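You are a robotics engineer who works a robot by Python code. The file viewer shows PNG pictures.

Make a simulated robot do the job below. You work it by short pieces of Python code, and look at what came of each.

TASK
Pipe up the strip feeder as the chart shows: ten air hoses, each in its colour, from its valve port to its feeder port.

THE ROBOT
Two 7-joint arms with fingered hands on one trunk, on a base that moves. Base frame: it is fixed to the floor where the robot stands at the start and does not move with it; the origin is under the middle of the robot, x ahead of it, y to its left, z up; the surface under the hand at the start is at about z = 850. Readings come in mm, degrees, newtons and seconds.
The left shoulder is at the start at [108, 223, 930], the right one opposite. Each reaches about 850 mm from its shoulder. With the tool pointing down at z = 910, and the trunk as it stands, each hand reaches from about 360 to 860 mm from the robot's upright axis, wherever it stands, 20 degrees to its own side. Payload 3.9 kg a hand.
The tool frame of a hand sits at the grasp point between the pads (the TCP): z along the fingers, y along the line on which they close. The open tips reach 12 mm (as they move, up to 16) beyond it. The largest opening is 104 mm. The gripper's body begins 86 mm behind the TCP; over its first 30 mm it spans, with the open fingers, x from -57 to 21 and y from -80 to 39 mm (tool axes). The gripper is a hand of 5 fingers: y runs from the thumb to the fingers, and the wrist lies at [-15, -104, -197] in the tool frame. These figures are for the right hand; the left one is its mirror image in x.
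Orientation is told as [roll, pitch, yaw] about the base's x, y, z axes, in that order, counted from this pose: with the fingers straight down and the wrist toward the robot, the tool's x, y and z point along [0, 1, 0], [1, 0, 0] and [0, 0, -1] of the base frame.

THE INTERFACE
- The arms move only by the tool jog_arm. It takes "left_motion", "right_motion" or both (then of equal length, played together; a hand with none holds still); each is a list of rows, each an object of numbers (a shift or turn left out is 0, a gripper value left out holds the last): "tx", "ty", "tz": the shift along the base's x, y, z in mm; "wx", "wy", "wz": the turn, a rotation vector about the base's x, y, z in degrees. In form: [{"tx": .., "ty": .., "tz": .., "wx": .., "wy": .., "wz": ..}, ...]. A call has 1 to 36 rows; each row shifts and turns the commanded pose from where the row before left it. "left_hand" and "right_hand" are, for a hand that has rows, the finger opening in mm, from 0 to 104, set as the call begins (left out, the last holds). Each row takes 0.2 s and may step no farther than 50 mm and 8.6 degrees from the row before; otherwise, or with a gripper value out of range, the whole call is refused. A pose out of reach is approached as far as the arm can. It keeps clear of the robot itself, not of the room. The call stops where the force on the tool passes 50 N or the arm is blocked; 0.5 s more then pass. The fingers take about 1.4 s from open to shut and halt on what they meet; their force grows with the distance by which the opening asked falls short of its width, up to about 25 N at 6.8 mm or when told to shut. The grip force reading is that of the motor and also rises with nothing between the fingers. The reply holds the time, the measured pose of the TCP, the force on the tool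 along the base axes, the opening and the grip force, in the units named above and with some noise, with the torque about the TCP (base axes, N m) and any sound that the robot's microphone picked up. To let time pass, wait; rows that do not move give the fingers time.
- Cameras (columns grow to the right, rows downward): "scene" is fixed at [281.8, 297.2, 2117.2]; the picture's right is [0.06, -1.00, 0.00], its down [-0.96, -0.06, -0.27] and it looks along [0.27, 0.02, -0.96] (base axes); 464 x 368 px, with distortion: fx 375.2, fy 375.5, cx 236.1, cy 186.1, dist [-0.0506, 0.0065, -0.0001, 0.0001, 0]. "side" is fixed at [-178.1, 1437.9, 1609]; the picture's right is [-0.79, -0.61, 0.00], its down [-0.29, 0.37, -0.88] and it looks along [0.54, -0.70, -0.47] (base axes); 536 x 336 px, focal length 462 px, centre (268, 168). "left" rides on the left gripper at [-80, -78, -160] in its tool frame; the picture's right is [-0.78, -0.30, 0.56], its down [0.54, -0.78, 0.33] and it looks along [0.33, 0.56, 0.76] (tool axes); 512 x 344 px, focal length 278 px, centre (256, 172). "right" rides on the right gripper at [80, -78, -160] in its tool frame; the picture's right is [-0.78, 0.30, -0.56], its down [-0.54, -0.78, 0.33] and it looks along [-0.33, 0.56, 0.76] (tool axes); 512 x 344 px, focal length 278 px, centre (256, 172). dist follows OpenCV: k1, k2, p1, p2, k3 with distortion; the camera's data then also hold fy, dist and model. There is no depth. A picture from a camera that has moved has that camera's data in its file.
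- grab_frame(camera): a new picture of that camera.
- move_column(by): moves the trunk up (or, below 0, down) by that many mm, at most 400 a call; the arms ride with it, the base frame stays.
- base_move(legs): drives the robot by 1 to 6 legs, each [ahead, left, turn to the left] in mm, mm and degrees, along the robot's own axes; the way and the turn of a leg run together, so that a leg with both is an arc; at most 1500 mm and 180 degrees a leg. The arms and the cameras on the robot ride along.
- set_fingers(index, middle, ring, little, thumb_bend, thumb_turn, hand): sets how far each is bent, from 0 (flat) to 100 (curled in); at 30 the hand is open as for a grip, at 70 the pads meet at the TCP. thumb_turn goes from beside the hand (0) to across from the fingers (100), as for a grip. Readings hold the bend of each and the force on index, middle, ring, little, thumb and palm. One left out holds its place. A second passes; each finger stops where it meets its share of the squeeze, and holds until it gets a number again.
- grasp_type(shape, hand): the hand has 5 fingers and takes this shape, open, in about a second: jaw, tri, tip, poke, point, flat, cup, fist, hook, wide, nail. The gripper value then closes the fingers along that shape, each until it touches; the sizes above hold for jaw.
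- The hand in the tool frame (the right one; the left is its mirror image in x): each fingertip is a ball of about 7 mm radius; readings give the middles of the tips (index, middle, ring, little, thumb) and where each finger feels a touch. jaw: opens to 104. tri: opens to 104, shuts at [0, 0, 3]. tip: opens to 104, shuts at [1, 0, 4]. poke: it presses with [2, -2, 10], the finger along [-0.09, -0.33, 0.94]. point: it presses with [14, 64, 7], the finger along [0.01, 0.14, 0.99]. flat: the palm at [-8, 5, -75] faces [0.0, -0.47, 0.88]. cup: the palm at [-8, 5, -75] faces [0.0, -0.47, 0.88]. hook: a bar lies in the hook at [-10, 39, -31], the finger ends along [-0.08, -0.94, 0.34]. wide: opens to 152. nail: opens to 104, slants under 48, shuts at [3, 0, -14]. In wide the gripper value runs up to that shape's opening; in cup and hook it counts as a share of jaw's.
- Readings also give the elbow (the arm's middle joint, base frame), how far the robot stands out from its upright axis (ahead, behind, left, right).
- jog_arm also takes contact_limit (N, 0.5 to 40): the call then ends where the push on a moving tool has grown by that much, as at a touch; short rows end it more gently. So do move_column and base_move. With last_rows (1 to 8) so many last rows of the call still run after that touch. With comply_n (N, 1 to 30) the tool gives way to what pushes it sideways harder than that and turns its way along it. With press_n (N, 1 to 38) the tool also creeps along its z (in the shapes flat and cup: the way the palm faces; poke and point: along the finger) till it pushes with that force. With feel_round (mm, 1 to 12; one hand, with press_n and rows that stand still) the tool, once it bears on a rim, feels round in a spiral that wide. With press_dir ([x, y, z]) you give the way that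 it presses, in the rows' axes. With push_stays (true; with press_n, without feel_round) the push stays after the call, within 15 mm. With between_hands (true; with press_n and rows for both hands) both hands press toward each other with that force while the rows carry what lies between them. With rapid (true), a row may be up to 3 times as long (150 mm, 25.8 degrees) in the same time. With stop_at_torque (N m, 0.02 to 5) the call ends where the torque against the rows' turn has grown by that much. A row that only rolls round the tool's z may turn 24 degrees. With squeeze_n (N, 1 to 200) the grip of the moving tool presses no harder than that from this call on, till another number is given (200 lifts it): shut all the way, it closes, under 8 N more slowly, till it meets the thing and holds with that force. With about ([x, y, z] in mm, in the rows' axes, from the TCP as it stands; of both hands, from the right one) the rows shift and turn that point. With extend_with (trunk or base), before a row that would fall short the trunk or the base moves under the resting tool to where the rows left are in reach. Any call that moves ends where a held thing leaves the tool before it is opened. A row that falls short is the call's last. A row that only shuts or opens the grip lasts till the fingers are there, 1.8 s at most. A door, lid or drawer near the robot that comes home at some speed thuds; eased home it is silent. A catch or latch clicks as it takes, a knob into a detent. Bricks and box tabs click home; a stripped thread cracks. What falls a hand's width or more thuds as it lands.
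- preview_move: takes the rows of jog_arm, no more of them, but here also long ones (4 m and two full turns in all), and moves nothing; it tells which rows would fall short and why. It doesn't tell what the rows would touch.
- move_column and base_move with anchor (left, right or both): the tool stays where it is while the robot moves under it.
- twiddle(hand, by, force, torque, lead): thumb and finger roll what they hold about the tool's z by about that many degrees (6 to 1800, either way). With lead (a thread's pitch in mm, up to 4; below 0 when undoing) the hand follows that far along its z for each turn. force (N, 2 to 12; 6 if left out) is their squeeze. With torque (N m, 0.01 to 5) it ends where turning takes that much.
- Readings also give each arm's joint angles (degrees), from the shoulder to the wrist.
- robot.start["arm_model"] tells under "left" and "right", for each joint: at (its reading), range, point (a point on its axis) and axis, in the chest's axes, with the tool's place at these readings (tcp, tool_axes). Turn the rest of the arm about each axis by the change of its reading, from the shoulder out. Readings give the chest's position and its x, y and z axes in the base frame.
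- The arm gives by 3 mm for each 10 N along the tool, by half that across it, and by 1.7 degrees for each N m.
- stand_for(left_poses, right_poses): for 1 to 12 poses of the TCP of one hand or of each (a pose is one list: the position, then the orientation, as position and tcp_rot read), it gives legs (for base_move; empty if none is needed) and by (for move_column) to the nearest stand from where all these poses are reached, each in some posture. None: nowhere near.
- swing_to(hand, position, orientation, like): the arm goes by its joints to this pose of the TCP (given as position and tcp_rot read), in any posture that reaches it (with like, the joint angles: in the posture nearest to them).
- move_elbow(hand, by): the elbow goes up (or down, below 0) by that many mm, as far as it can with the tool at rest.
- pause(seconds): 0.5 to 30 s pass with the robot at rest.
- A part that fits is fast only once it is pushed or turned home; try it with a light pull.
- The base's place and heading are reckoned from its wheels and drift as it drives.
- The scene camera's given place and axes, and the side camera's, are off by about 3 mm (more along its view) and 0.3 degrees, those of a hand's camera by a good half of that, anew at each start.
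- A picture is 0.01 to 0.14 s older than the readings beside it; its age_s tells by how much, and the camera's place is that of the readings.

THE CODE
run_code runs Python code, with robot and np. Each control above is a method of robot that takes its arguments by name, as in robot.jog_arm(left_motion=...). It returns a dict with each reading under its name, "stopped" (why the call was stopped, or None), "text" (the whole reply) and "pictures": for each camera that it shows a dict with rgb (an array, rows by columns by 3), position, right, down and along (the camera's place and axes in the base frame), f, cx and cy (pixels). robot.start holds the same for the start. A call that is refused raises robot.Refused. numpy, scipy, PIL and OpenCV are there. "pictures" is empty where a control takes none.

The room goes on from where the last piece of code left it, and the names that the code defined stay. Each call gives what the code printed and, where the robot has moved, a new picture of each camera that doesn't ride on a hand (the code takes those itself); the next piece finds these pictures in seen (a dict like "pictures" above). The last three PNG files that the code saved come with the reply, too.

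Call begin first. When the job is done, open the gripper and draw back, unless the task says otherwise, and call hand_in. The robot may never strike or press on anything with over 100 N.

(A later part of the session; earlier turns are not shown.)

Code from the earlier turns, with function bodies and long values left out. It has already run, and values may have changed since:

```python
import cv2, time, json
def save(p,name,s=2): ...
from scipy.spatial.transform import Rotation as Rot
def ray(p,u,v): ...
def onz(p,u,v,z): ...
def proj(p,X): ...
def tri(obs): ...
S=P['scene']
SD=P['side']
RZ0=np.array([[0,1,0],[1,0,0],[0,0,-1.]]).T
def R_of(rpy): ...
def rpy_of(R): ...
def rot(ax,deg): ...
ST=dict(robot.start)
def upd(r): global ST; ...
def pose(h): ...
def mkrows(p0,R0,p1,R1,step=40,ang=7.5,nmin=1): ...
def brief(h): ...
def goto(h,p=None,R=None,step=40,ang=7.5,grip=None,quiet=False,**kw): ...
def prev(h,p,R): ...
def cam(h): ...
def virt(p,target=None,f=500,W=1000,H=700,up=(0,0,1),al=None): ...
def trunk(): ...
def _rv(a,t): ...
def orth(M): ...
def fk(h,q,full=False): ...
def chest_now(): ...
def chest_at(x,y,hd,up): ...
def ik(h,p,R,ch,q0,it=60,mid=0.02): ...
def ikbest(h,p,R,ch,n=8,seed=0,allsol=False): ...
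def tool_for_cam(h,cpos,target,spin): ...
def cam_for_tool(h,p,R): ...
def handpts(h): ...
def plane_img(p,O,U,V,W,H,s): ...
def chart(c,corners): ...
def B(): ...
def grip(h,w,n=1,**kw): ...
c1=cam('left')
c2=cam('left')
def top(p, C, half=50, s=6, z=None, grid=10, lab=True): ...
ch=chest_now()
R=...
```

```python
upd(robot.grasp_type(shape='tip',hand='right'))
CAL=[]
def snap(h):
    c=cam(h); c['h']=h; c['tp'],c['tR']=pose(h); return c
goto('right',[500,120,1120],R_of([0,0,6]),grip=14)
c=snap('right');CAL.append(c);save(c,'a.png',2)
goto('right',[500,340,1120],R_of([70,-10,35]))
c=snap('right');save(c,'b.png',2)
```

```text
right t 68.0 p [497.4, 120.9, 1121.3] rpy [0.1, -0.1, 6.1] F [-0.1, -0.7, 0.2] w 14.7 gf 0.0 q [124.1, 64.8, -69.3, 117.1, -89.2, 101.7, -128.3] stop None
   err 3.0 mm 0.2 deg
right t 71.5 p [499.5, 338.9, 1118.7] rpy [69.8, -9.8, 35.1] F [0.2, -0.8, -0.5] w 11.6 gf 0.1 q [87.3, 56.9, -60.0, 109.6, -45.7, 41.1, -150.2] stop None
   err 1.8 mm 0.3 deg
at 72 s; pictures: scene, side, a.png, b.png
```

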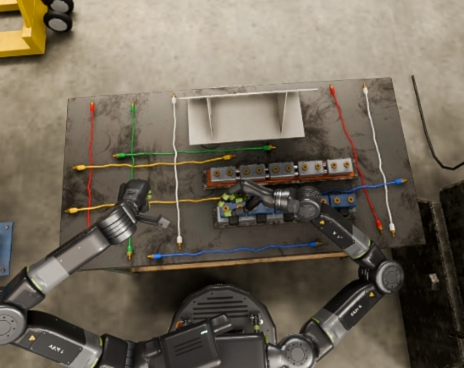

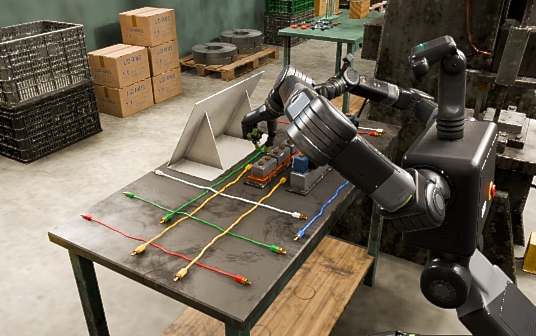

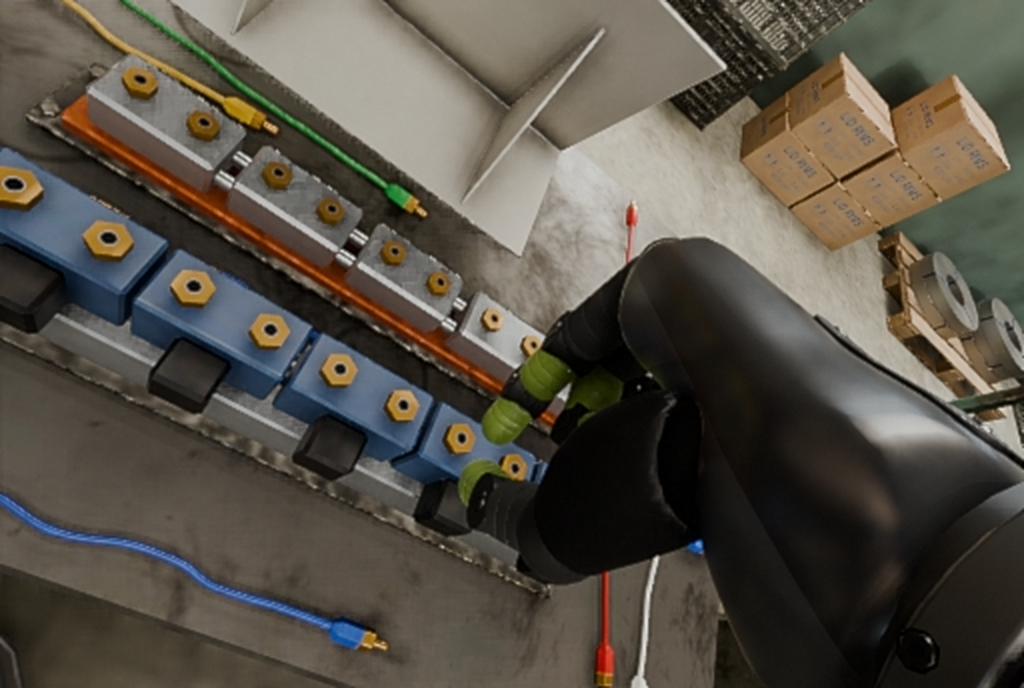

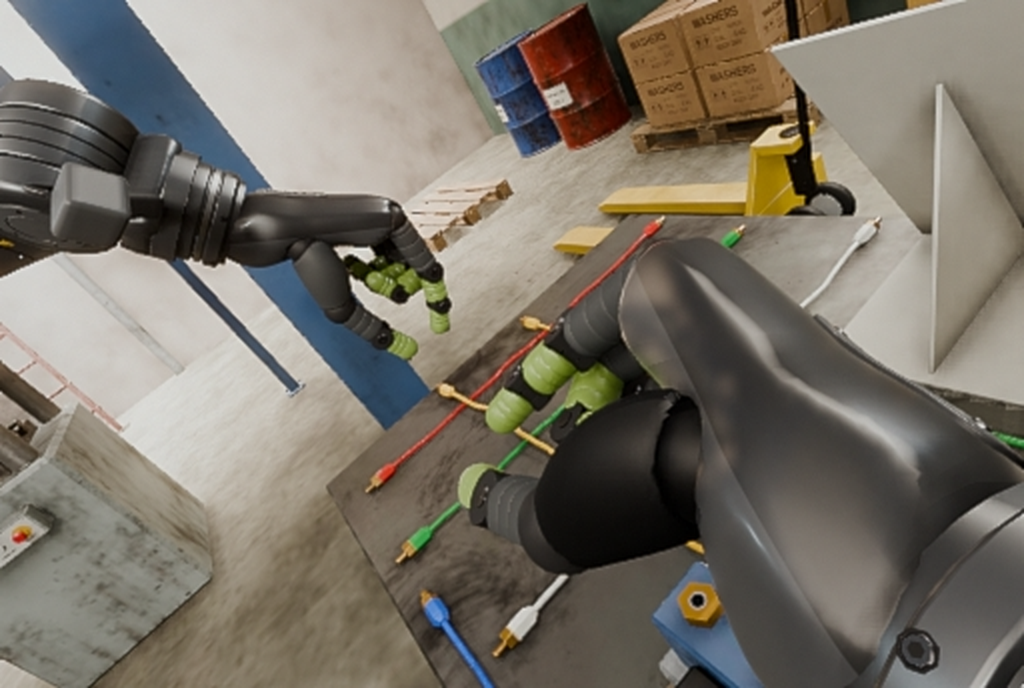

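```python
def toolview(c,h,U,V,O=(0,0,0),ur=(-160,100),vr=(-260,30),s=3.5,g=20):
    p,R=pose(h);U=np.array(U,float);V=np.array(V,float)
    im=plane_img(c,p+R@(np.array(O)+U*ur[0]+V*vr[0]),R@U,R@V,ur[1]-ur[0],vr[1]-vr[0],s).copy()
    for a in range(int(np.ceil(ur[0]/g))*g,ur[1],g):
        cv2.putText(im,'%d'%a,(int((a-ur[0])*s)-10,10),0,0.38,(255,0,0),1)
        for b_ in range(int(np.ceil(vr[0]/g))*g,vr[1],g):
            cv2.circle(im,(int((a-ur[0])*s),int((b_-vr[0])*s)),1,(255,0,255),-1)
    for b_ in range(int(np.ceil(vr[0]/g))*g,vr[1],g): cv2.putText(im,'%d'%b_,(0,int((b_-vr[0])*s)+4),0,0.38,(255,0,0),1)
    return im
save(toolview(c,'left',[0,1,0],[0,0,1]),'a.png',1)
goto('left',[540,540,1060],R_of([0,0,-80]))
c=snap('right')
save(toolview(c,'left',[1,0,0],[0,0,1],O=(0,20,0),ur=(-150,100)),'b.png',1)
```

```text
left t 73.8 p [529.6, 548.3, 1068.4] rpy [0.2, 0.0, -43.1] F [0.6, 0.2, -0.5] w 13.4 gf 0.1 q [-67.2, 131.7, 105.7, 101.3, -79.2, 77.2, -172.1] stop None
   err 15.7 mm 36.9 deg
at 74 s; pictures: scene, side, a.png, b.png
```

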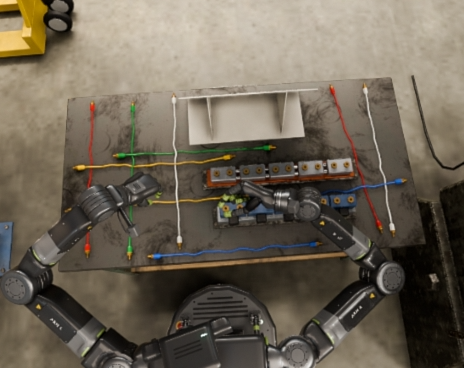

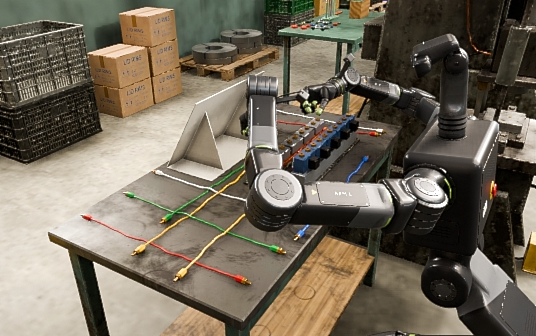

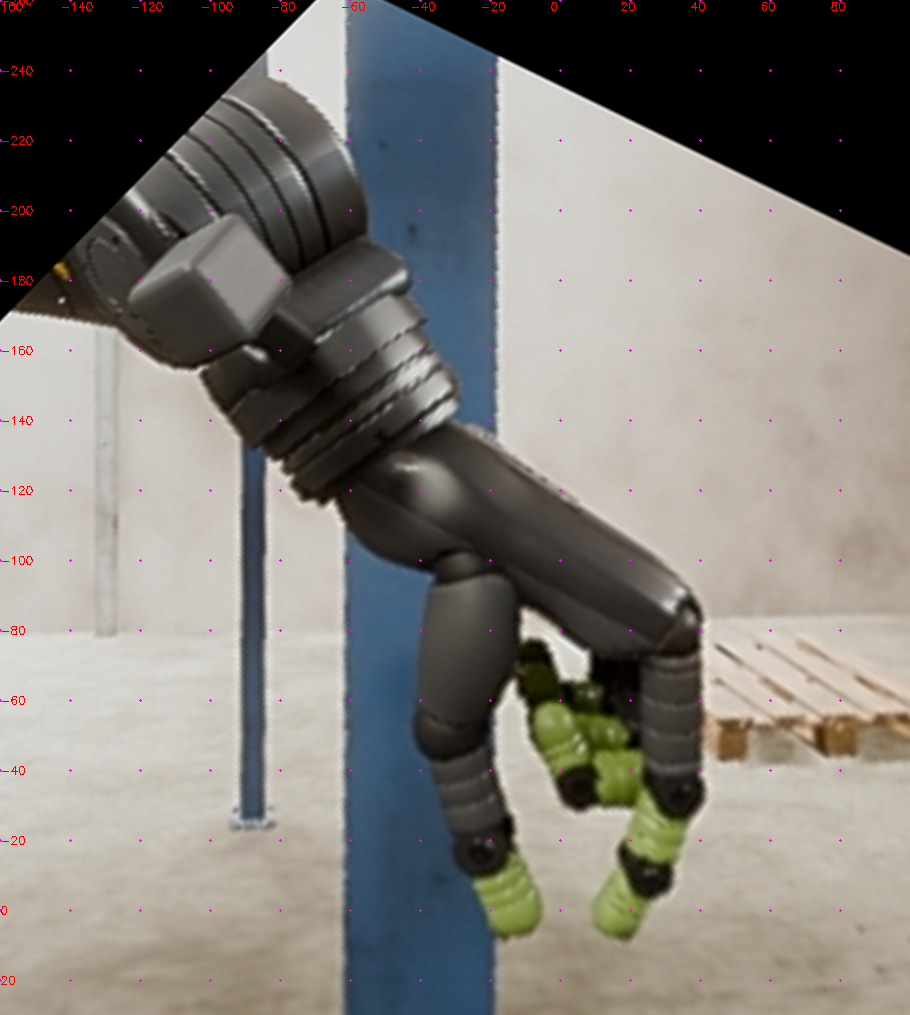

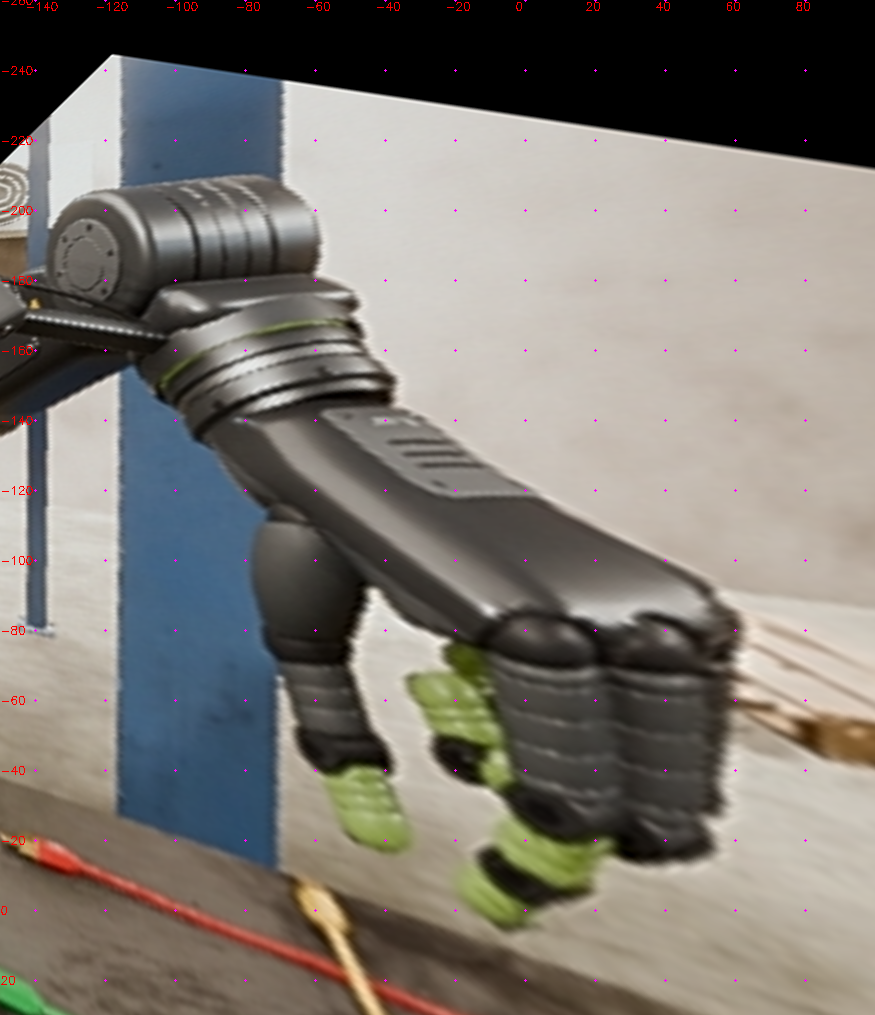

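```python
goto('right',[480,60,1180],R_of([0,0,6]))
goto('left',[480,600,1250],R_of([0,0,-10]))
for s in ikbest('left',[480,600,1250],R_of([0,0,-10]),chest_now(),20,allsol=True): print(s)
print(ST['left_elbow'])
```

```text
right t 76.8 p [480.5, 62.0, 1179.9] rpy [0.1, 0.0, 6.1] F [0.4, 0.7, -0.8] w 11.6 gf 0.1 q [130.9, 66.9, -65.6, 107.2, -85.5, 110.1, -139.3] stop None
   err 2.1 mm 0.1 deg
left t 78.3 p [478.4, 600.1, 1248.5] rpy [-0.2, -0.2, -10.2] F [-0.3, 0.3, 0.7] w 13.4 gf 0.1 q [-32.6, 135.1, 93.1, 88.0, -73.7, 95.5, -147.4] stop None
   err 2.2 mm 0.3 deg
(14.8, array([ 141.3,   44. ,  -78.1,   87.5,  101.8, -100.2,   33.4]))
(14.8, array([ 141.3,   44. ,  -78. ,   87.5,  101.8, -100.2,   33.4]))
(14.8, array([ 141.3,   44. ,  -78.1,   87.5,  101.8, -100.2,   33.4]))
(14.8, array([ 141.3,   44. ,  -78.1,   87.5,  101.8, -100.2,   33.4]))
(14.7, array([ 141.2,   44. ,  -77.9,   87.5,  101.7, -100.3,   33.4]))
(14.7, array([ 141.2,   44. ,  -77.9,   87.5,  101.7, -100.3,   33.4]))
(14.7, array([ 141.2,   44. ,  -77.9,   87.5,  101.7, -100.3,   33.4]))
(10.4, array([ -19.5,  136.6,   73. ,   87.4,  -63.8,   86.1, -151.5]))
(10.2, array([-18.5, 136.8,  71.3,  87.5, 117. , -85.3,  28.2]))
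(10.2, array([-18.5, 136.8,  71.4,  87.5, 117. , -85.4,  28.2]))
(10.1, array([-18.3, 136.9,  71. ,  87.5, 117.2, -85.2,  28.1]))
(10.1, array([-18.2, 136.9,  71. ,  87.5, 117.2, -85.2,  28.1]))
(10.1, array([-18.4, 136.9,  71.2,  87.5, 117.1, -85.3,  28.1]))
(10.1, array([-18.2, 136.9,  71. ,  87.5, 117.2, -85.2,  28.1]))
(1.0, array([ 125.8,   38.7,  -53.3,   87.5,   88.6, -114. ,   34.7]))
[216.8, 811.9, 1259.4]
at 78 s; pictures: scene, side
```

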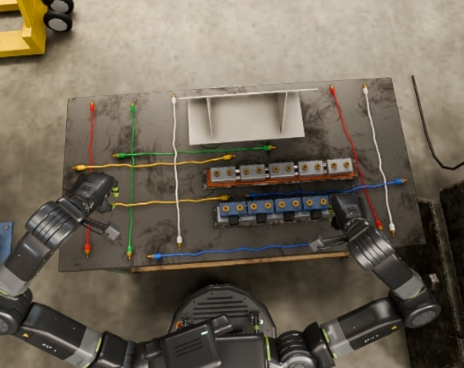

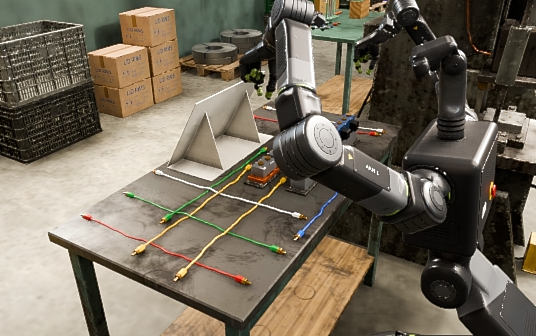

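```python
def armpts(h,q,ch=None):
    c,Rc=ch or chest_now(); X,Rt,pts,_=fk(h,q,True)
    return c+Rc@X,Rc@Rt,c+Rc@pts[1],c+Rc@pts[3],c+Rc@pts[5]
q0=np.array(ST['left_joint angles']);q1=np.array([141.3,44,-78,87.5,101.8,-100.2,33.4])
for t in np.linspace(0,1,9):
    X,Rt,sh,el,wr=armpts('left',q0+(q1-q0)*t);print(X,el,wr)
try:
    r=upd(robot.swing_to(hand='left',position=[480,600,1250],orientation=[0,0,-10],like=list(q1)));print(r['text'][:200]);brief('left')
except robot.Refused as e: print('refused',e)
```

```text
[ 478.1  599.  1250.3] [ 216.8  808.9 1259.1] [ 376.9  633.  1446.8]
[ 449.5  601.1 1350.1] [ 123.   843.9 1256.7] [ 308.6  729.5 1467.1]
[ 395.8  674.7 1486.1] [  55.4  872.1 1211. ] [ 241.9  832.1 1446.5]
[ 332.8  845.4 1563.3] [  33.3  892.6 1144.4] [ 209.9  914.4 1389.7]
[ 346.3 1019.8 1511. ] [  59.8  903.4 1086.3] [ 233.3  954.  1329.6]
[ 468.7 1050.1 1397.4] [ 120.5  902.  1063.1] [ 298.7  937.6 1305.6]
[ 585.   905.1 1319.7] [ 188.6  886.1 1087.7] [ 365.2  865.8 1333. ]
[ 582.2  710.5 1277.8] [ 234.3  854.3 1155.3] [ 395.1  754.7 1392.1]
[ 479.8  599.4 1250.2] [ 236.2  807.4 1245.5] [ 379.4  632.5 1447.3]
refused it found no way there; nothing moved
at 78 s; pictures: scene, side
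```

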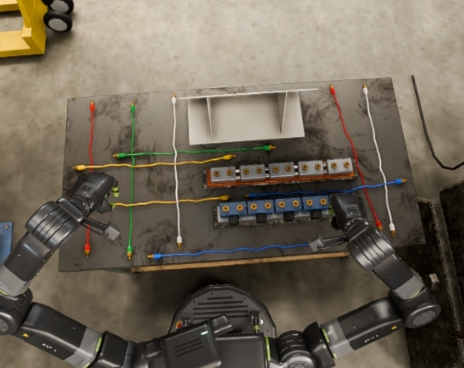

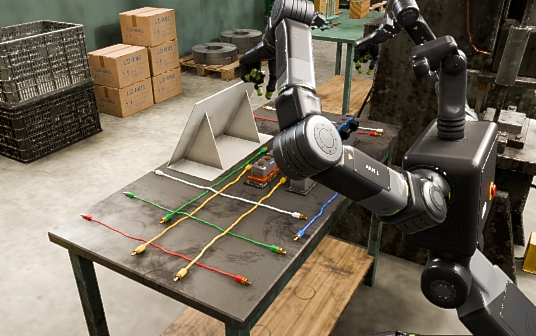

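```python
def swingq(h,q):
    X,Rt,*_=armpts(h,q)
    r=upd(robot.swing_to(hand=h,position=[float(x) for x in X],orientation=[float(x) for x in rpy_of(Rt)],like=[float(x) for x in q]));brief(h);return r
for t in (0.25,0.5,0.75,1):
    try: swingq('left',q0+(q1-q0)*t)
    except robot.Refused as e: print('refused',t,e);break
trunk()
```

```text
left t 81.1 p [395.4, 675.0, 1486.1] rpy [-97.7, 0.9, 16.1] F [0.2, 0.6, -0.4] w 13.4 gf 0.0 q [10.8, 112.4, 50.4, 88.5, -30.5, 46.1, -101.8] stop None
refused 0.5 it found no way there; nothing moved
([-194.0, 197.0], [65.7, 352.7, 1078.0], np.float64(8.0), [434.0, 417.0, 588.0, 591.0], [59.3, 352.7, 6.4])
at 81 s; pictures: scene, side
```

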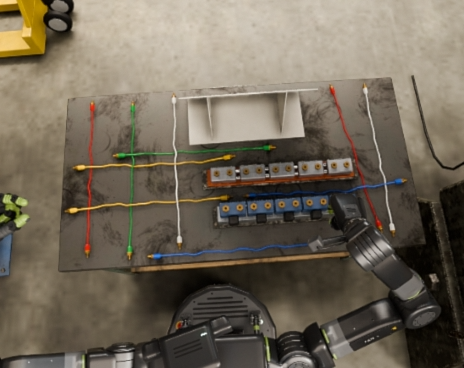

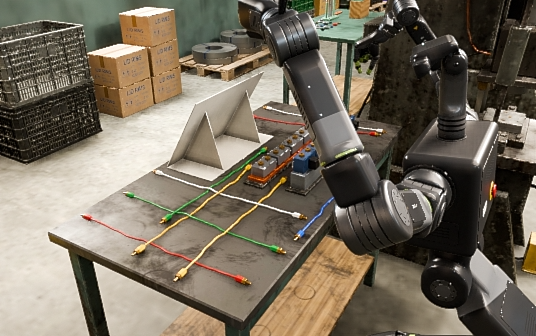

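```python
for t in (0.4,0.6,0.75,1):
    try: swingq('left',q0+(q1-q0)*t)
    except robot.Refused as e: print('refused',t,e)
trunk()
```

```text
refused 0.4 it found no way there; nothing moved
refused 0.6 it found no way there; nothing moved
left t 85.7 p [582.0, 906.6, 1322.8] rpy [47.0, -50.3, -26.9] F [0.1, -0.3, 0.3] w 13.4 gf 0.1 q [98.3, 67.3, -36.2, 88.1, 58.2, -50.9, -11.2] stop None
left t 88.4 p [478.0, 598.8, 1254.5] rpy [0.1, -0.5, -10.2] F [0.2, 0.7, 0.6] w 13.4 gf 0.0 q [140.8, 43.6, -76.1, 87.5, 101.0, -101.3, 33.8] stop None
([-194.0, 197.0], [65.9, 351.5, 1076.1], np.float64(8.1), [492.0, 417.0, 508.0, 591.0], [59.3, 352.7, 6.4])
at 88 s; pictures: scene, side
```

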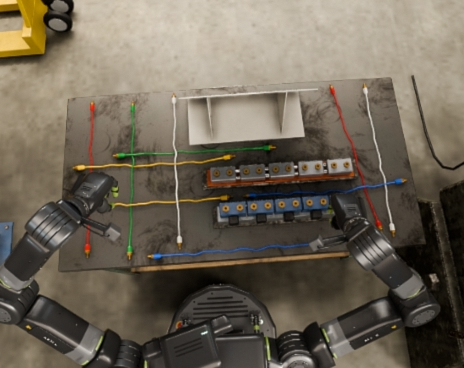

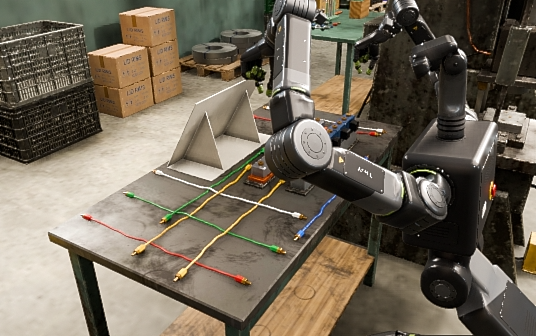

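```python
goto('right',[480,80,1250],R_of([0,0,16]))
q0=np.array(ST['right_joint angles']);q1=q0+np.array([0,0,0,0,180,-2*q0[5],180])
for t in np.linspace(0,1,5):
    X,Rt,sh,el,wr=armpts('right',q0+(q1-q0)*t);print(X,el,wr)
for t in (0.25,0.72,1):
    try: swingq('right',q0+(q1-q0)*t)
    except robot.Refused as e: print('refused',t,e)
```

```text
right t 89.4 p [479.1, 76.3, 1248.9] rpy [0.2, 0.3, 15.9] F [-0.4, 0.5, -0.7] w 11.6 gf 0.0 q [140.6, 58.7, -69.9, 92.8, -79.9, 111.7, -149.9] stop None
   err 4.0 mm 0.4 deg
[ 478.7   76.  1249.6] [ 289.2 -121.7 1203.6] [ 383.3   32.1 1447.1]
[ 396.2  255.5 1446.4] [ 289.2 -121.7 1203.6] [ 383.2   32.1 1447.1]
[ 447.   124.2 1640.7] [ 289.2 -121.7 1203.6] [ 383.2   32.1 1447.1]
[ 604.3   42.3 1479.3] [ 289.2 -121.7 1203.6] [ 383.2   32.1 1447.2]
[ 478.8   75.9 1249.8] [ 289.2 -121.7 1203.6] [ 383.2   32.1 1447.2]
right t 91.4 p [395.2, 255.7, 1446.9] rpy [84.7, -1.3, 24.7] F [-0.4, 0.7, -0.2] w 11.6 gf 0.0 q [137.1, 58.0, -64.5, 92.6, -37.8, 57.6, -102.7] stop None
right t 94.4 p [597.2, 41.9, 1511.2] rpy [-95.6, -35.5, 69.8] F [0.2, -0.5, -0.2] w 11.6 gf 0.1 q [140.0, 58.7, -68.4, 92.7, 50.3, -49.8, -21.3] stop None
right t 96.5 p [480.6, 76.6, 1247.6] rpy [0.3, 0.2, 15.7] F [0.6, 0.2, 0.0] w 11.6 gf 0.0 q [144.5, 59.6, -75.4, 92.9, 102.0, -109.4, 29.7] stop None
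at 96 s; pictures: scene, side
```

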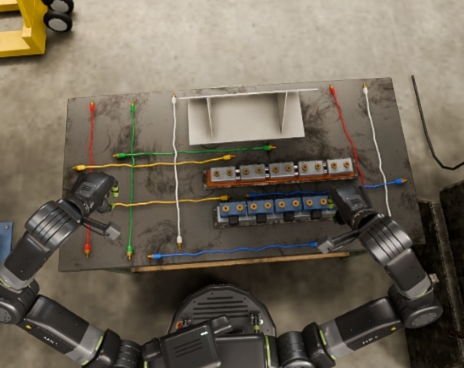

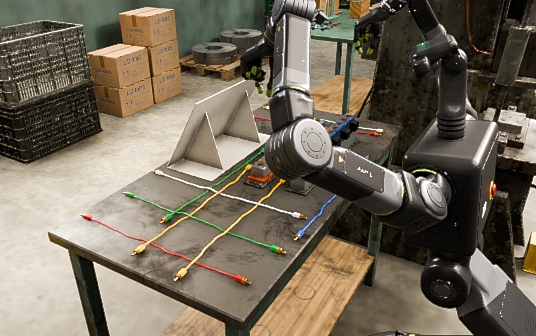

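```python
class Stop(Exception): pass
def go(h,p=None,R=None,quiet=True,step=40,ang=7.5,grip=None,**kw):
    p0,R0=pose(h)
    p=p0 if p is None else np.array(p,float); R=R0 if R is None else R
    t=robot.preview_move(**{h+'_motion':mkrows(p0,R0,p,R,45,8)[:36]})['text']
    if not t.startswith('every row'): print(t); raise Stop('unreachable')
    r=goto(h,p,R,step=step,ang=ang,grip=grip,quiet=quiet,**kw)
    if r['stopped'] and not kw.get('contact_limit'): raise Stop(r['stopped'])
    return r
def still(t=0.5):
    return upd(robot.pause(seconds=t))
CAL=[]
for p,rpy in (([540,60,1060],[0,10,0]),([560,-20,1040],[-20,0,20]),([600,60,1060],[10,20,-20]),([620,120,1030],[-30,10,10]),([540,150,1040],[0,0,30]),([640,20,1040],[20,-10,30]),([640,150,1050],[0,20,-10])):
    try:
        go('right',p,R_of(rpy)); still(); CAL.append(snap('right'))
    except Stop as e: print(p,rpy,e)
go('right',[470,-20,1180],R_of([0,0,10]))
save(np.vstack([np.hstack([c['rgb'] for c in (CAL+CAL)[i:i+3]]) for i in (0,3)]),'a.png',1)
```

```text
at 117 s; pictures: scene, side, a.png
```

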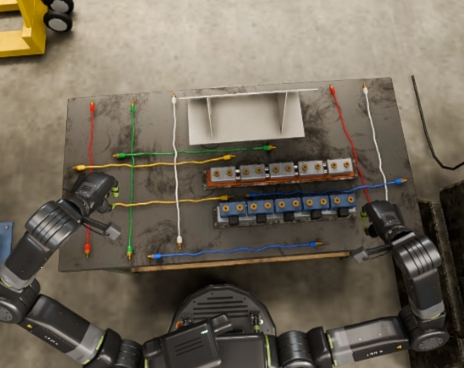

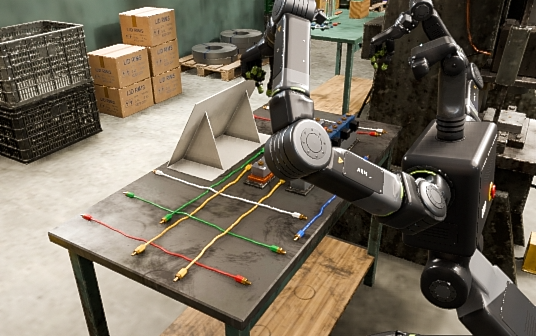

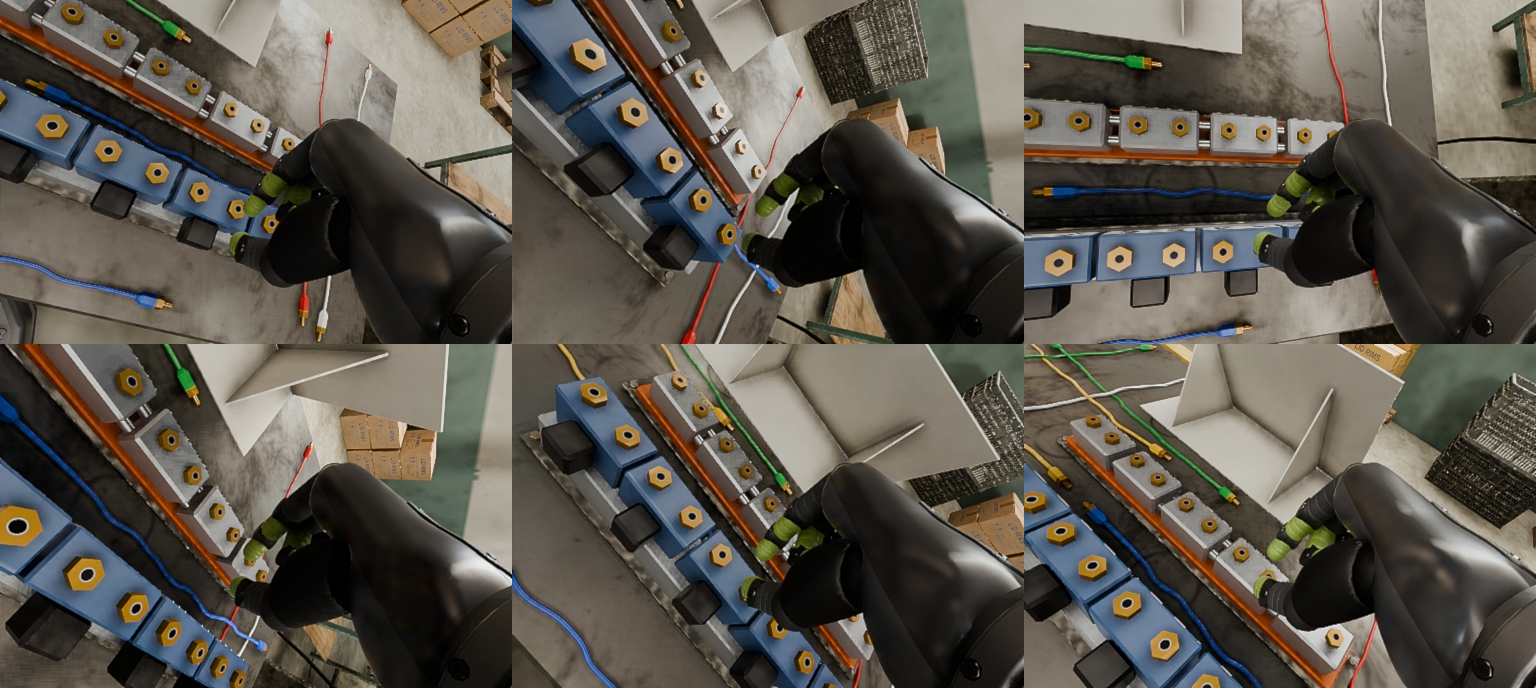

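```python
n0=len(CAL)
for p,rpy in (([520,400,1060],[0,10,0]),([540,330,1040],[20,0,-20]),([570,300,1060],[-10,20,20]),([600,260,1030],[30,10,-10]),([540,220,1040],[0,0,-30]),([620,380,1040],[-20,-10,-30]),([640,250,1050],[0,20,10])):
    try:
        go('left',p,R_of(rpy)); still(); CAL.append(snap('left'))
    except Stop as e: print(p,rpy,e)
go('left',[450,600,1100],R_of([0,0,0]))
save(np.vstack([np.hstack([c['rgb'] for c in (CAL[n0:]+CAL)[i:i+3]]) for i in (0,3)]),'a.png',1)
```

```text
left hand would fall short: row 7, 8 (row 7: the arm would meet the robot's body; short by 7.0 mm and 7.0 degrees; no clear posture reaches the last pose from here; it does with the base 100.0 mm ahead and 0.0 to the left; it does with the tool turned by [-4.0, -13.0, -7.0] degrees about the base axes; with extend_with the robot looks for a place from which the rows are in reach)
left fingertips at the last pose, as now bent (base frame): [[613.0, 261.0, 1024.0], [601.0, 245.0, 1075.0], [603.0, 255.0, 1090.0], [605.0, 261.0, 1102.0], [585.0, 265.0, 1030.0]]
[600, 260, 1030] [30, 10, -10] unreachable
left hand would fall short: row 7 (row 7: the arm would meet the robot's body; short by 14.0 mm and 6.0 degrees; no clear posture reaches the last pose from here; it does with the base 100.0 mm ahead and 0.0 to the left; it does with the tool turned by [5.0, -30.0, 0.0] degrees about the base axes; with extend_with the robot looks for a place from which the rows are in reach)
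left fingertips at the last pose, as now bent (base frame): [[652.0, 251.0, 1042.0], [650.0, 260.0, 1096.0], [648.0, 276.0, 1104.0], [647.0, 287.0, 1111.0], [625.0, 247.0, 1053.0]]
[640, 250, 1050] [0, 20, 10] unreachable
at 132 s; pictures: scene, side, a.png
```

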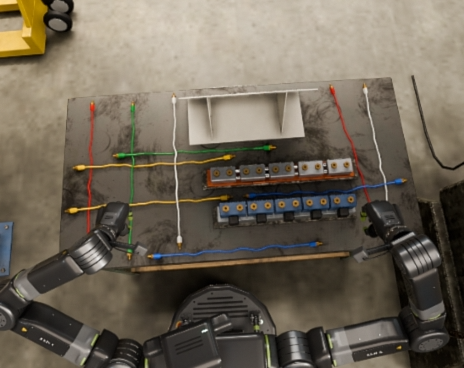

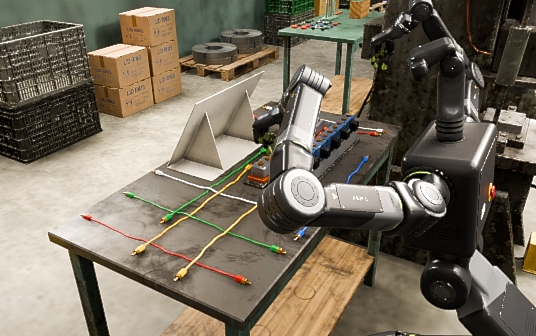

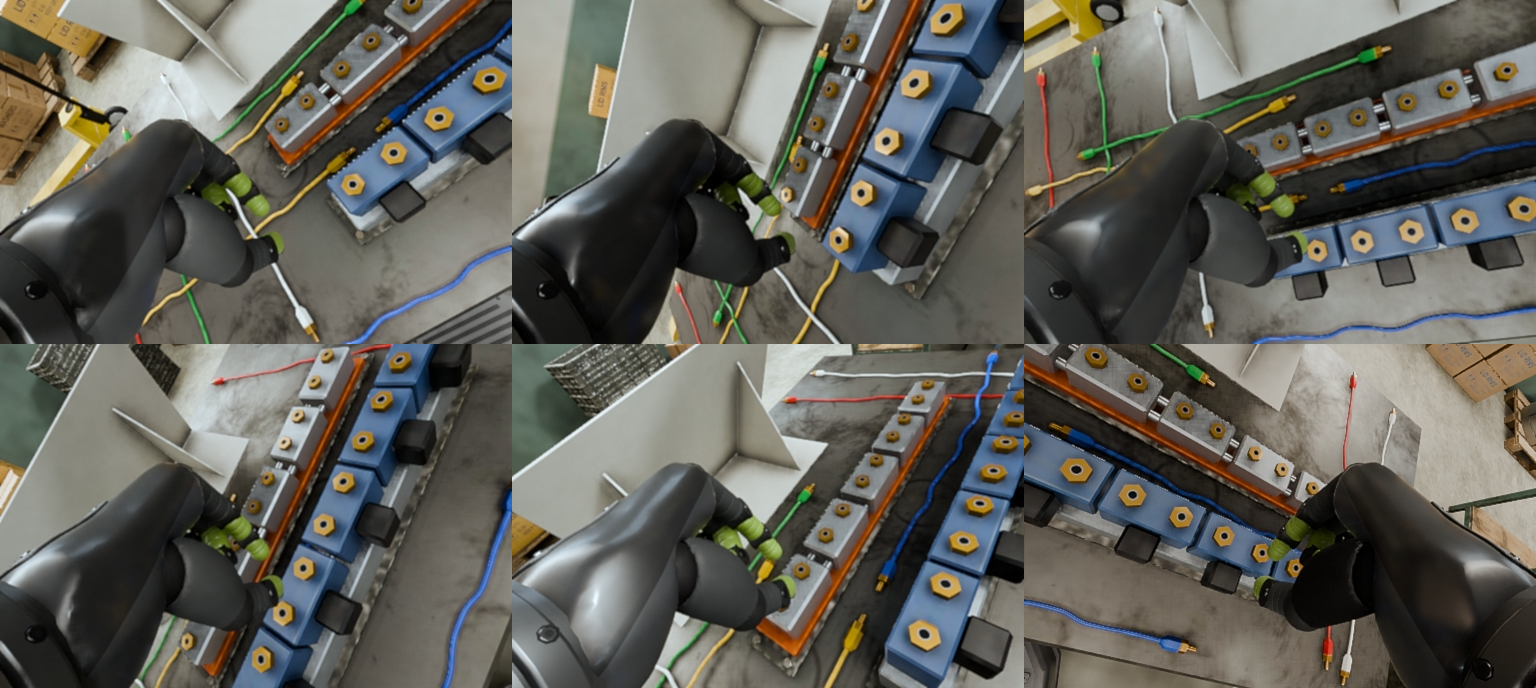

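```python
from scipy.optimize import least_squares
def handmask(h,uv):
    # True where the own hand hides the picture
    u,v=uv
    if h=='left': u=512-u
    poly=np.array([(228,235),(240,195),(262,160),(305,125),(325,112),(355,112),(420,160),(512,225),(512,344),(345,344),(340,290),(270,298),(232,265)],np.float32)
    return cv2.pointPolygonTest(poly,(float(u),float(v)),True)>-6
_s=4
_yy,_xx=np.mgrid[-8.5*_s:8.5*_s+1,-8.5*_s:8.5*_s+1]/_s;_rr=np.hypot(_xx,_yy)
TPL=cv2.GaussianBlur((_rr>4.0).astype(np.float32),(0,0),_s*0.8); TMASK=(_rr<=8.5).astype(np.float32)
def findhole(c,X,search=6,thr=0.75):
    uv=proj(c,X)[0]
    if not(8<uv[0]<504 and 8<uv[1]<336) or (np.array(X)-c['position'])@c['along']<50 or ('h' in c and handmask(c['h'],uv)): return None
    half=8.5+search
    im=plane_img(c,[X[0]+half,X[1]+half,X[2]],[0,-1,0],[-1,0,0],2*half+0.25,2*half+0.25,_s).astype(np.float32)
    g=im[...,0]
    m=cv2.matchTemplate(g,TPL,cv2.TM_CCOEFF_NORMED,mask=TMASK); m[~np.isfinite(m)]=-1
    v,u=np.unravel_index(m.argmax(),m.shape)
    if m[v,u]<thr or u in(0,m.shape[1]-1) or v in (0,m.shape[0]-1): return None
    du=0.5*(m[v,u-1]-m[v,u+1])/(m[v,u-1]-2*m[v,u]+m[v,u+1]);dv=0.5*(m[v-1,u]-m[v+1,u])/(m[v-1,u]-2*m[v,u]+m[v+1,u])
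    Y=np.array([X[0]+search-(v+dv)/_s,X[1]+search-(u+du)/_s,X[2]])
    return Y,proj(c,Y)[0],float(m[v,u])
# first guesses from the scene picture
vs=[(1052,598),(1011,601),(970,605),(928,607),(887,611),(845,614),(803,617),(762,619),(719,622),(677,625)]
fs=[(1040,493),(1002,495),(953,499),(914,502),(866,505),(827,508),(777,511),(738,514),(688,518),(649,520)]
PORT={}
for i,(u,v) in enumerate(vs): PORT[str(i+1)]=onz(S,u/3-.33,v/3-.33,963)
for n,(u,v) in zip('ABCDEFGHJK',fs): PORT[n]=onz(S,u/3-.33,v/3-.33,915)
for k in range(2):
  for n in PORT:
    ob=[(c,findhole(c,PORT[n],9 if k==0 else 4)) for c in CAL]; ob=[(c,*f[1]) for c,f in ob if f]
    if len(ob)>=3:
        X,res=tri(ob); 
        if k: print(n,X,res)
        PORT[n]=X
    elif k: print(n,'few',len(ob))
```

```text
1 few 0
2 few 1
3 [572.6  38.9 969.8] [1.4, 0.6, 0.9, 1.4]
4 [566.9  82.4 970.3] [1.0, 1.7, 1.1, 1.0, 1.2, 1.5, 3.3]
5 [561.  125.8 971.5] [1.4, 2.1, 1.6, 1.4, 1.0, 1.7, 1.3, 2.9, 1.2]
6 [555.5 169.1 971.9] [1.8, 1.6, 1.6, 1.2, 1.0, 2.0, 2.1, 1.3, 2.8, 1.0]
7 [549.9 212.2 972. ] [2.3, 1.8, 1.9, 2.1, 1.7, 1.7, 0.8, 2.4, 0.6]
8 [544.2 255.5 971.9] [2.3, 2.3, 1.7, 1.5, 0.6, 0.4]
9 [538.  298.3 972.4] [2.9, 1.2, 0.9, 0.3, 1.8, 0.7]
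10 [532.1 341.8 973.5] [2.3, 1.6, 1.6, 1.0]
A few 0
B [715.1 -11.8 916.5] [2.2, 1.5, 2.8]
C [708.2  44.1 916.7] [1.5, 2.2, 1.1, 3.3]
D [701.5  88.  918.5] [1.7, 2.4, 1.6, 1.8, 0.7, 1.0, 2.9, 1.3]
E [695.  143.1 918.5] [1.7, 1.2, 2.0, 0.8, 2.0, 0.9, 3.1, 1.2]
F [690.2 186.6 916.9] [2.2, 1.0, 1.3, 1.5, 2.7, 1.4]
G [683.  242.4 917.5] [1.9, 0.7, 1.2, 1.6, 1.5, 2.7, 1.6]
H [675.9 284.7 919.8] [2.1, 1.0, 2.8, 1.9, 2.4, 0.3, 0.6]
J [669.4 340.7 919.1] [1.9, 1.2, 2.1, 2.7, 1.2]
K [662.1 382.4 921. ] [2.5, 1.0, 3.1]
at 132 s; pictures: none, as the robot has not moved
```

```python
CORR={'left':np.zeros(6),'right':np.zeros(6)}
def corrected(c,k):
    if 'raw' not in c: c['raw']={n:np.array(c[n],float) for n in ('position','right','down','along')}
    r=c['raw'];Rc=orth(np.stack([r['right'],r['down'],r['along']],1))
    Rn=Rc@Rot.from_rotvec(np.radians(k[3:6])).as_matrix()
    d=dict(c);d.update(position=r['position']+Rc@k[:3],right=Rn[:,0],down=Rn[:,1],along=Rn[:,2]);return d
VN=[str(i) for i in range(1,11)];FN=list('ABCDEFGHJK')
def portmodel(x):
    # x: valve x,y,z,th,pitch,pair ; feeder x,y,z,th,pitch,pair
    out={}
    for names,(X,Y,Z,th,pp,pi) in ((VN,x[:6]),(FN,x[6:12])):
        e=np.array([-np.sin(np.radians(th)),np.cos(np.radians(th)),0])
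        for i,n in enumerate(names): out[n]=np.array([X,Y,Z])+e*((i//2-2)*pp+(i%2-0.5)*pi)
    return out
x=np.r_[558,147,971,7.6,87.4,43.7,692,165,918,7.6,99,43.7,np.zeros(12),np.zeros(6*len(CAL))]
for it in range(3):
    PM=portmodel(x);OB=[]
    for i,c in enumerate(CAL):
        cc=corrected(c,x[12:18] if c['h']=='left' else x[18:24])
        for n in PM:
            f=findhole(cc,PM[n],5)
            if f: OB.append((i,n,f[1]))
    def res(x):
        PM=portmodel(x);cs=[corrected(c,(x[12:18] if c['h']=='left' else x[18:24])+x[24+6*i:30+6*i]) for i,c in enumerate(CAL)]
        r=[(proj(cs[i],PM[n])[0]-uv)/0.3 for i,n,uv in OB]
        return np.r_[np.concatenate(r),x[12:24]/np.tile([2,2,2,.2,.2,.2],2),x[24:]/np.tile([.35,.35,.35,.08,.08,.08],len(CAL))]
    sol=least_squares(res,x,loss='soft_l1');x=sol.x
    print(len(OB),'rms px',np.sqrt(np.mean(res(x)[:2*len(OB)]**2))*0.3)
with np.printoptions(precision=2):
    print(x[:12]);print(x[12:18],x[18:24]);print(x[24:].reshape(-1,6))
    print('sd',np.sqrt(np.diag(np.linalg.inv(sol.jac.T@sol.jac)))[:24])
XCAL=x.copy()
```

```text
113 rms px 0.08553766670968586
115 rms px 0.08687563543653244
115 rms px 0.08734625221736474
[557.9  146.02 971.02   7.34  87.94  43.97 691.89 163.37 917.12   7.34  99.93  44.01]
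[-0.29 -0.1   0.06 -0.11 -0.03  0.13] [ 1.18  0.87  0.64 -0.22  0.04 -0.17]
[[ 0.17  0.05  0.41 -0.02  0.07 -0.  ]
 [ 0.64 -0.42 -0.02  0.04  0.13  0.04]
 [ 0.48 -0.11 -0.49  0.05  0.03  0.02]
 [ 0.   -0.25  0.05  0.04  0.02 -0.04]
 [-0.57  0.35  0.3  -0.06 -0.08 -0.08]
 [-0.14  0.16 -0.4  -0.01 -0.05  0.03]
 [-0.47  0.18  0.04 -0.07 -0.09 -0.01]
 [-0.54  0.23 -0.06 -0.01 -0.07  0.03]
 [-0.   -0.16  0.2  -0.02 -0.01 -0.04]
 [ 0.27 -0.25  0.19  0.09  0.08  0.02]
 [-0.16  0.44 -0.29 -0.03 -0.01  0.06]
 [ 0.28 -0.12 -0.05 -0.02  0.02 -0.04]]
sd [0.51 0.45 0.52 0.09 0.19 0.11 0.55 0.47 0.63 0.09 0.23 0.14 0.66 0.61 0.76 0.09 0.09 0.09 0.61 0.62 0.69 0.09 0.08 0.09]
at 132 s; pictures: none, as the robot has not moved
```

```python
CORR={'left':XCAL[12:18].copy(),'right':XCAL[18:24].copy()}
TF=np.array([557.9,146.0,7.34])
PL={}
for i,n in enumerate(VN): PL[n]=np.array([0,-198+44*i,971.0])
for i,n in enumerate(FN): PL[n]=np.array([135.05,(i//2-2)*100+(i%2-0.5)*44,917.1])
def W(X,tf=None):
    tf=TF if tf is None else tf
    return np.array(X,float)@rot('z',tf[2]).T+[tf[0],tf[1],0]
def T(X): return (np.array(X,float)-[TF[0],TF[1],0])@rot('z',TF[2])
def port(n): return W(PL[n])
def snap(h):
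    c=cam(h); c['h']=h; c['tp'],c['tR']=pose(h); return corrected(c,CORR[h])
go('left',[455,580,900],R_of([0,0,0]),grip=25)
still()
print(ST['left_force'],ST['left_fingertips'])
r=upd(robot.jog_arm(left_motion=[dict(tz=-2)]*22,contact_limit=2.5));print(r['text'][:600])
still();brief('left')
go('left',[455,580,930])
```

```text
[0.6, -0.5, 0.1] [[-1.2, 19.5, 3.6], [9.3, -4.1, -47.2], [24.4, -7.3, -54.8], [36.1, -7.0, -61.7], [0.3, -19.7, 3.0]]
clock: 138.4
left_position: [456.3, 579.7, 863.2]
left_tcp_rot: [0.0, 0.1, 0.1]
left_force: [-0.3, 0.1, 0.5]
left_torque: [-0.01, 0.03, 0.01]
left_gripper_width: 24.8
left_gripper_force: 0.1
left_shape: tip
left_bend: [60.0, 93.0, 95.0, 96.0, 60.0, 100.0]
left_finger forces: [0.0, 0.0, 0.0, 0.0, 0.0, 0.0]
left_fingertips: [[0.4, 18.8, 4.5], [9.3, -4.1, -47.2], [24.4, -7.3, -54.8], [36.1, -7.0, -61.7], [0.0, -21.1, 3.0]]
left_joint angles: [101.2, 60.8, -95.6, 136.8, 53.2, -75.4, 75.5]
left_elbow: [226.7, 871.2, 1077.8]
right_position: [465.0, -21.8, 1178.6]
right_tcp_rot: [0.1, 0.2, 9.7]
right
left t 139.0 p [456.3, 579.7, 863.2] rpy [0.0, 0.2, 0.2] F [-0.2, 1.0, 0.3] w 24.8 gf 0.0 q [101.2, 60.8, -95.6, 136.8, 53.2, -75.4, 75.5] stop None
at 140 s; pictures: scene, side
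```

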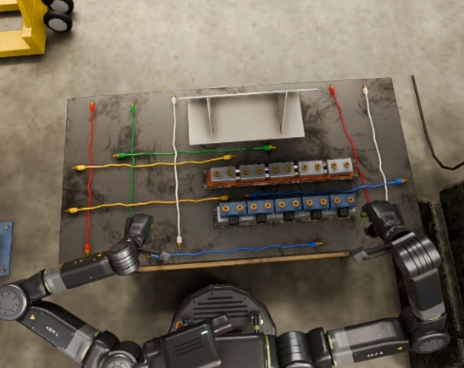

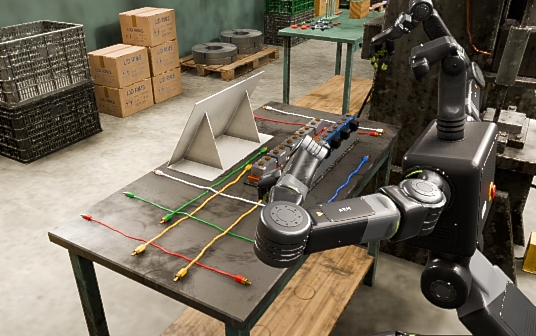

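```python
print(r['stopped'])
ca=snap('left')
go('left',[420,470,930],R_of([-20,0,0]));still();cb=snap('left')
save(np.hstack([ca['rgb'],cb['rgb']]),'a.png',1.5)
# table height by matching texture between the calibration views
def ncc(a,b):
    a=a-a.mean();b=b-b.mean();return (a*b).sum()/np.sqrt((a*a).sum()*(b*b).sum())
CC=[corrected(c,CORR[c['h']]) for c in CAL]
for z in np.arange(848,866,2.):
    ims=[top(c,[455,55,z],25,3,grid=0).astype(float) for c in (CC[0],CC[2])]
    ims2=[top(c,[792,215,z],25,3,grid=0).astype(float) for c in (CC[0],CC[2],CC[3],CC[7])]
    print(z,round(ncc(*ims),3),round(np.mean([ncc(ims2[i],ims2[j]) for i in range(4) for j in range(i)]),3))
```

```text
stopped in row 21 (left hand): the force on the tool changed by as much as was asked; the commanded pose now lies on the row's line, as far along as the tool got
848.0 0.587 0.525
850.0 0.587 0.557
852.0 0.589 0.59
854.0 0.589 0.62
856.0 0.583 0.65
858.0 0.567 0.687
860.0 0.536 0.709
862.0 0.486 0.691
864.0 0.418 0.647
at 142 s; pictures: scene, side, a.png
```

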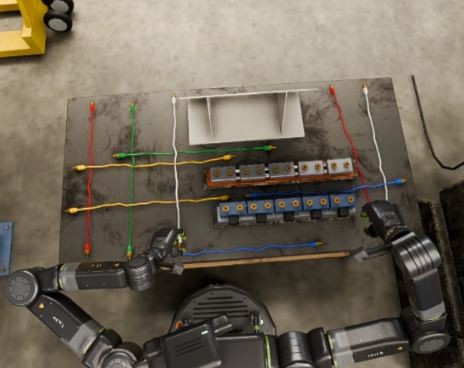

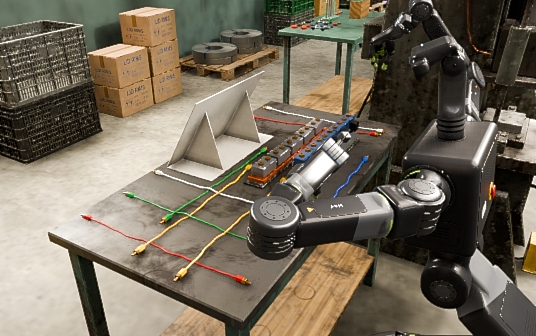

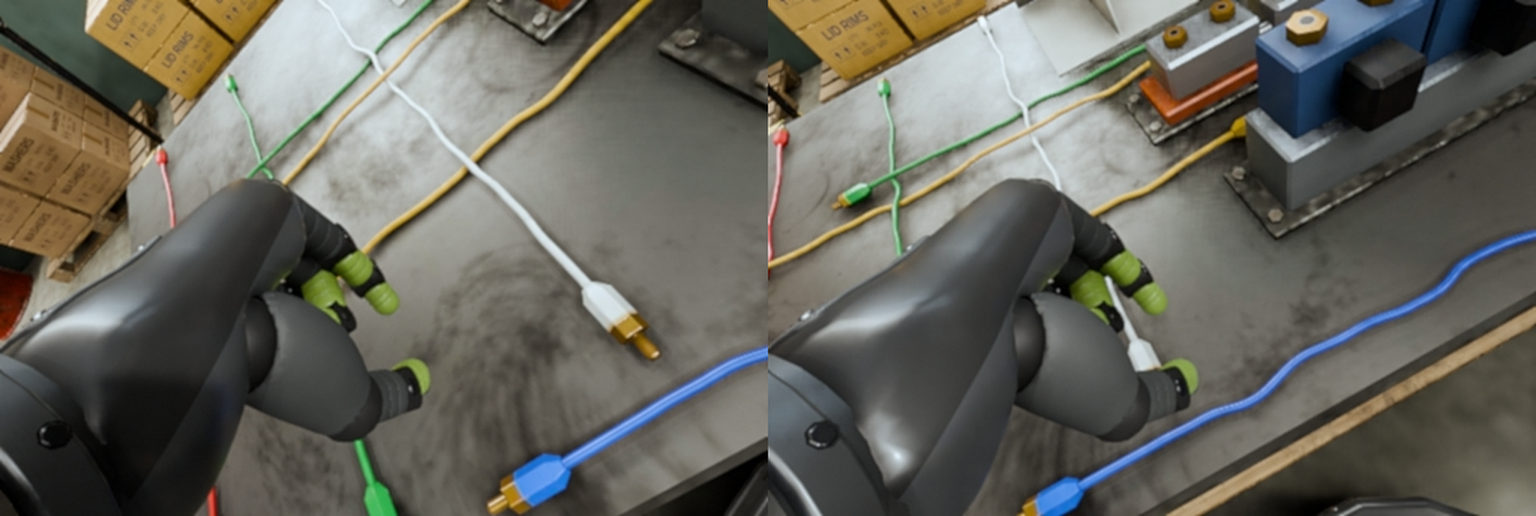

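```python
go('left',[480,600,1080],R_of([0,0,0]))
Rr=rot('z',-55)@rot('y',-20)@RZ0
go('right',[430,-100,1200],Rr);still();ca=snap('right')
go('right',[230,-150,1200],Rr);still();cb=snap('right')
va=virt(ca,al=[0.1,-1,-0.3],f=380,W=800,H=800);vb=virt(cb,al=[0.1,-1,-0.3],f=380,W=800,H=800)
def gam(im,g=0.6): return (255*(im/255.)**g).astype(np.uint8)
save(gam(np.hstack([va['rgb'],vb['rgb']])),'a.png',1)
go('right',[450,0,1180],R_of([0,0,10]))
```

```text
left t 143.8 p [482.4, 600.5, 1083.3] rpy [-0.2, 0.2, 0.2] F [-0.4, -0.8, 0.0] w 24.8 gf 0.1 q [126.5, 55.7, -80.8, 116.7, 88.6, -90.8, 56.0] stop None
   err 4.1 mm 0.3 deg
right hand would fall short: row 6, 7, 8, 9 (row 6: joint 1, 6 at its end (1 is at the shoulder); short by 11.0 mm and 8.0 degrees; another posture of the arm reaches the last pose; with extend_with the robot looks for a place from which the rows are in reach)
right fingertips at the last pose, as now bent (base frame): [[439.0, -113.0, 1201.0], [412.0, -90.0, 1243.0], [396.0, -94.0, 1250.0], [384.0, -97.0, 1256.0], [423.0, -90.0, 1192.0]]
Traceback (most recent call last):
  File "code34", line 4, in <module>
    go('right',[430,-100,1200],Rr);still();ca=snap('right')
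    ~~^^^^^^^^^^^^^^^^^^^^^^^^^^^^
  File "code28", line 7, in go
    if not t.startswith('every row'): print(t); raise Stop('unreachable')
                                                ^^^^^^^^^^^^^^^^^^^^^^^^^
Stop: unreachable
at 144 s; pictures: scene, side
```

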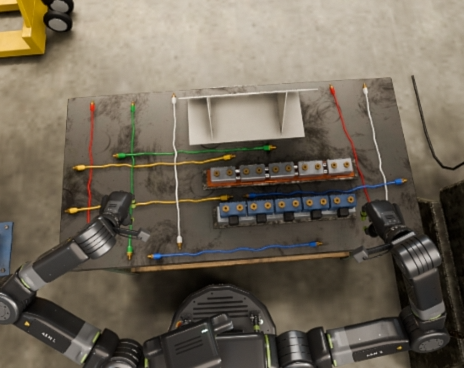

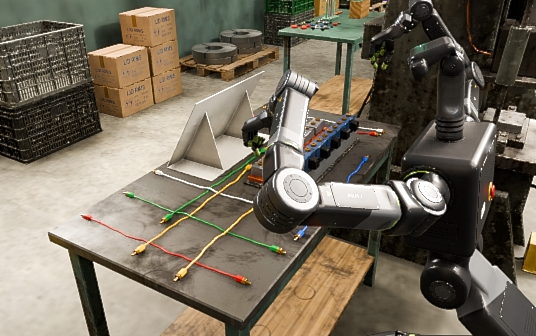

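```python
Rr=R_of([-70,-10,-45])
go('left',[600,330,1250],Rr);still();ca=snap('left')
go('left',[400,330,1080],Rr);still();cb=snap('left')
va=virt(ca,al=[0.1,-1,-0.2],f=450,W=800,H=800);vb=virt(cb,al=[0.1,-1,-0.2],f=450,W=800,H=800)
def gam(im,g=0.6): return (255*(im/255.)**g).astype(np.uint8)
save(gam(np.hstack([va['rgb'],vb['rgb']])),'a.png',1)
save(gam(np.hstack([cv2.resize(SD['rgb'][0:336,300:536],None,fx=3,fy=3,interpolation=cv2.INTER_CUBIC)[:1008],cv2.resize(S['rgb'][32:368,330:464],None,fx=3,fy=3,interpolation=cv2.INTER_CUBIC)]),0.5),'b.png',1)
```

```text
at 151 s; pictures: scene, side, a.png, b.png
```

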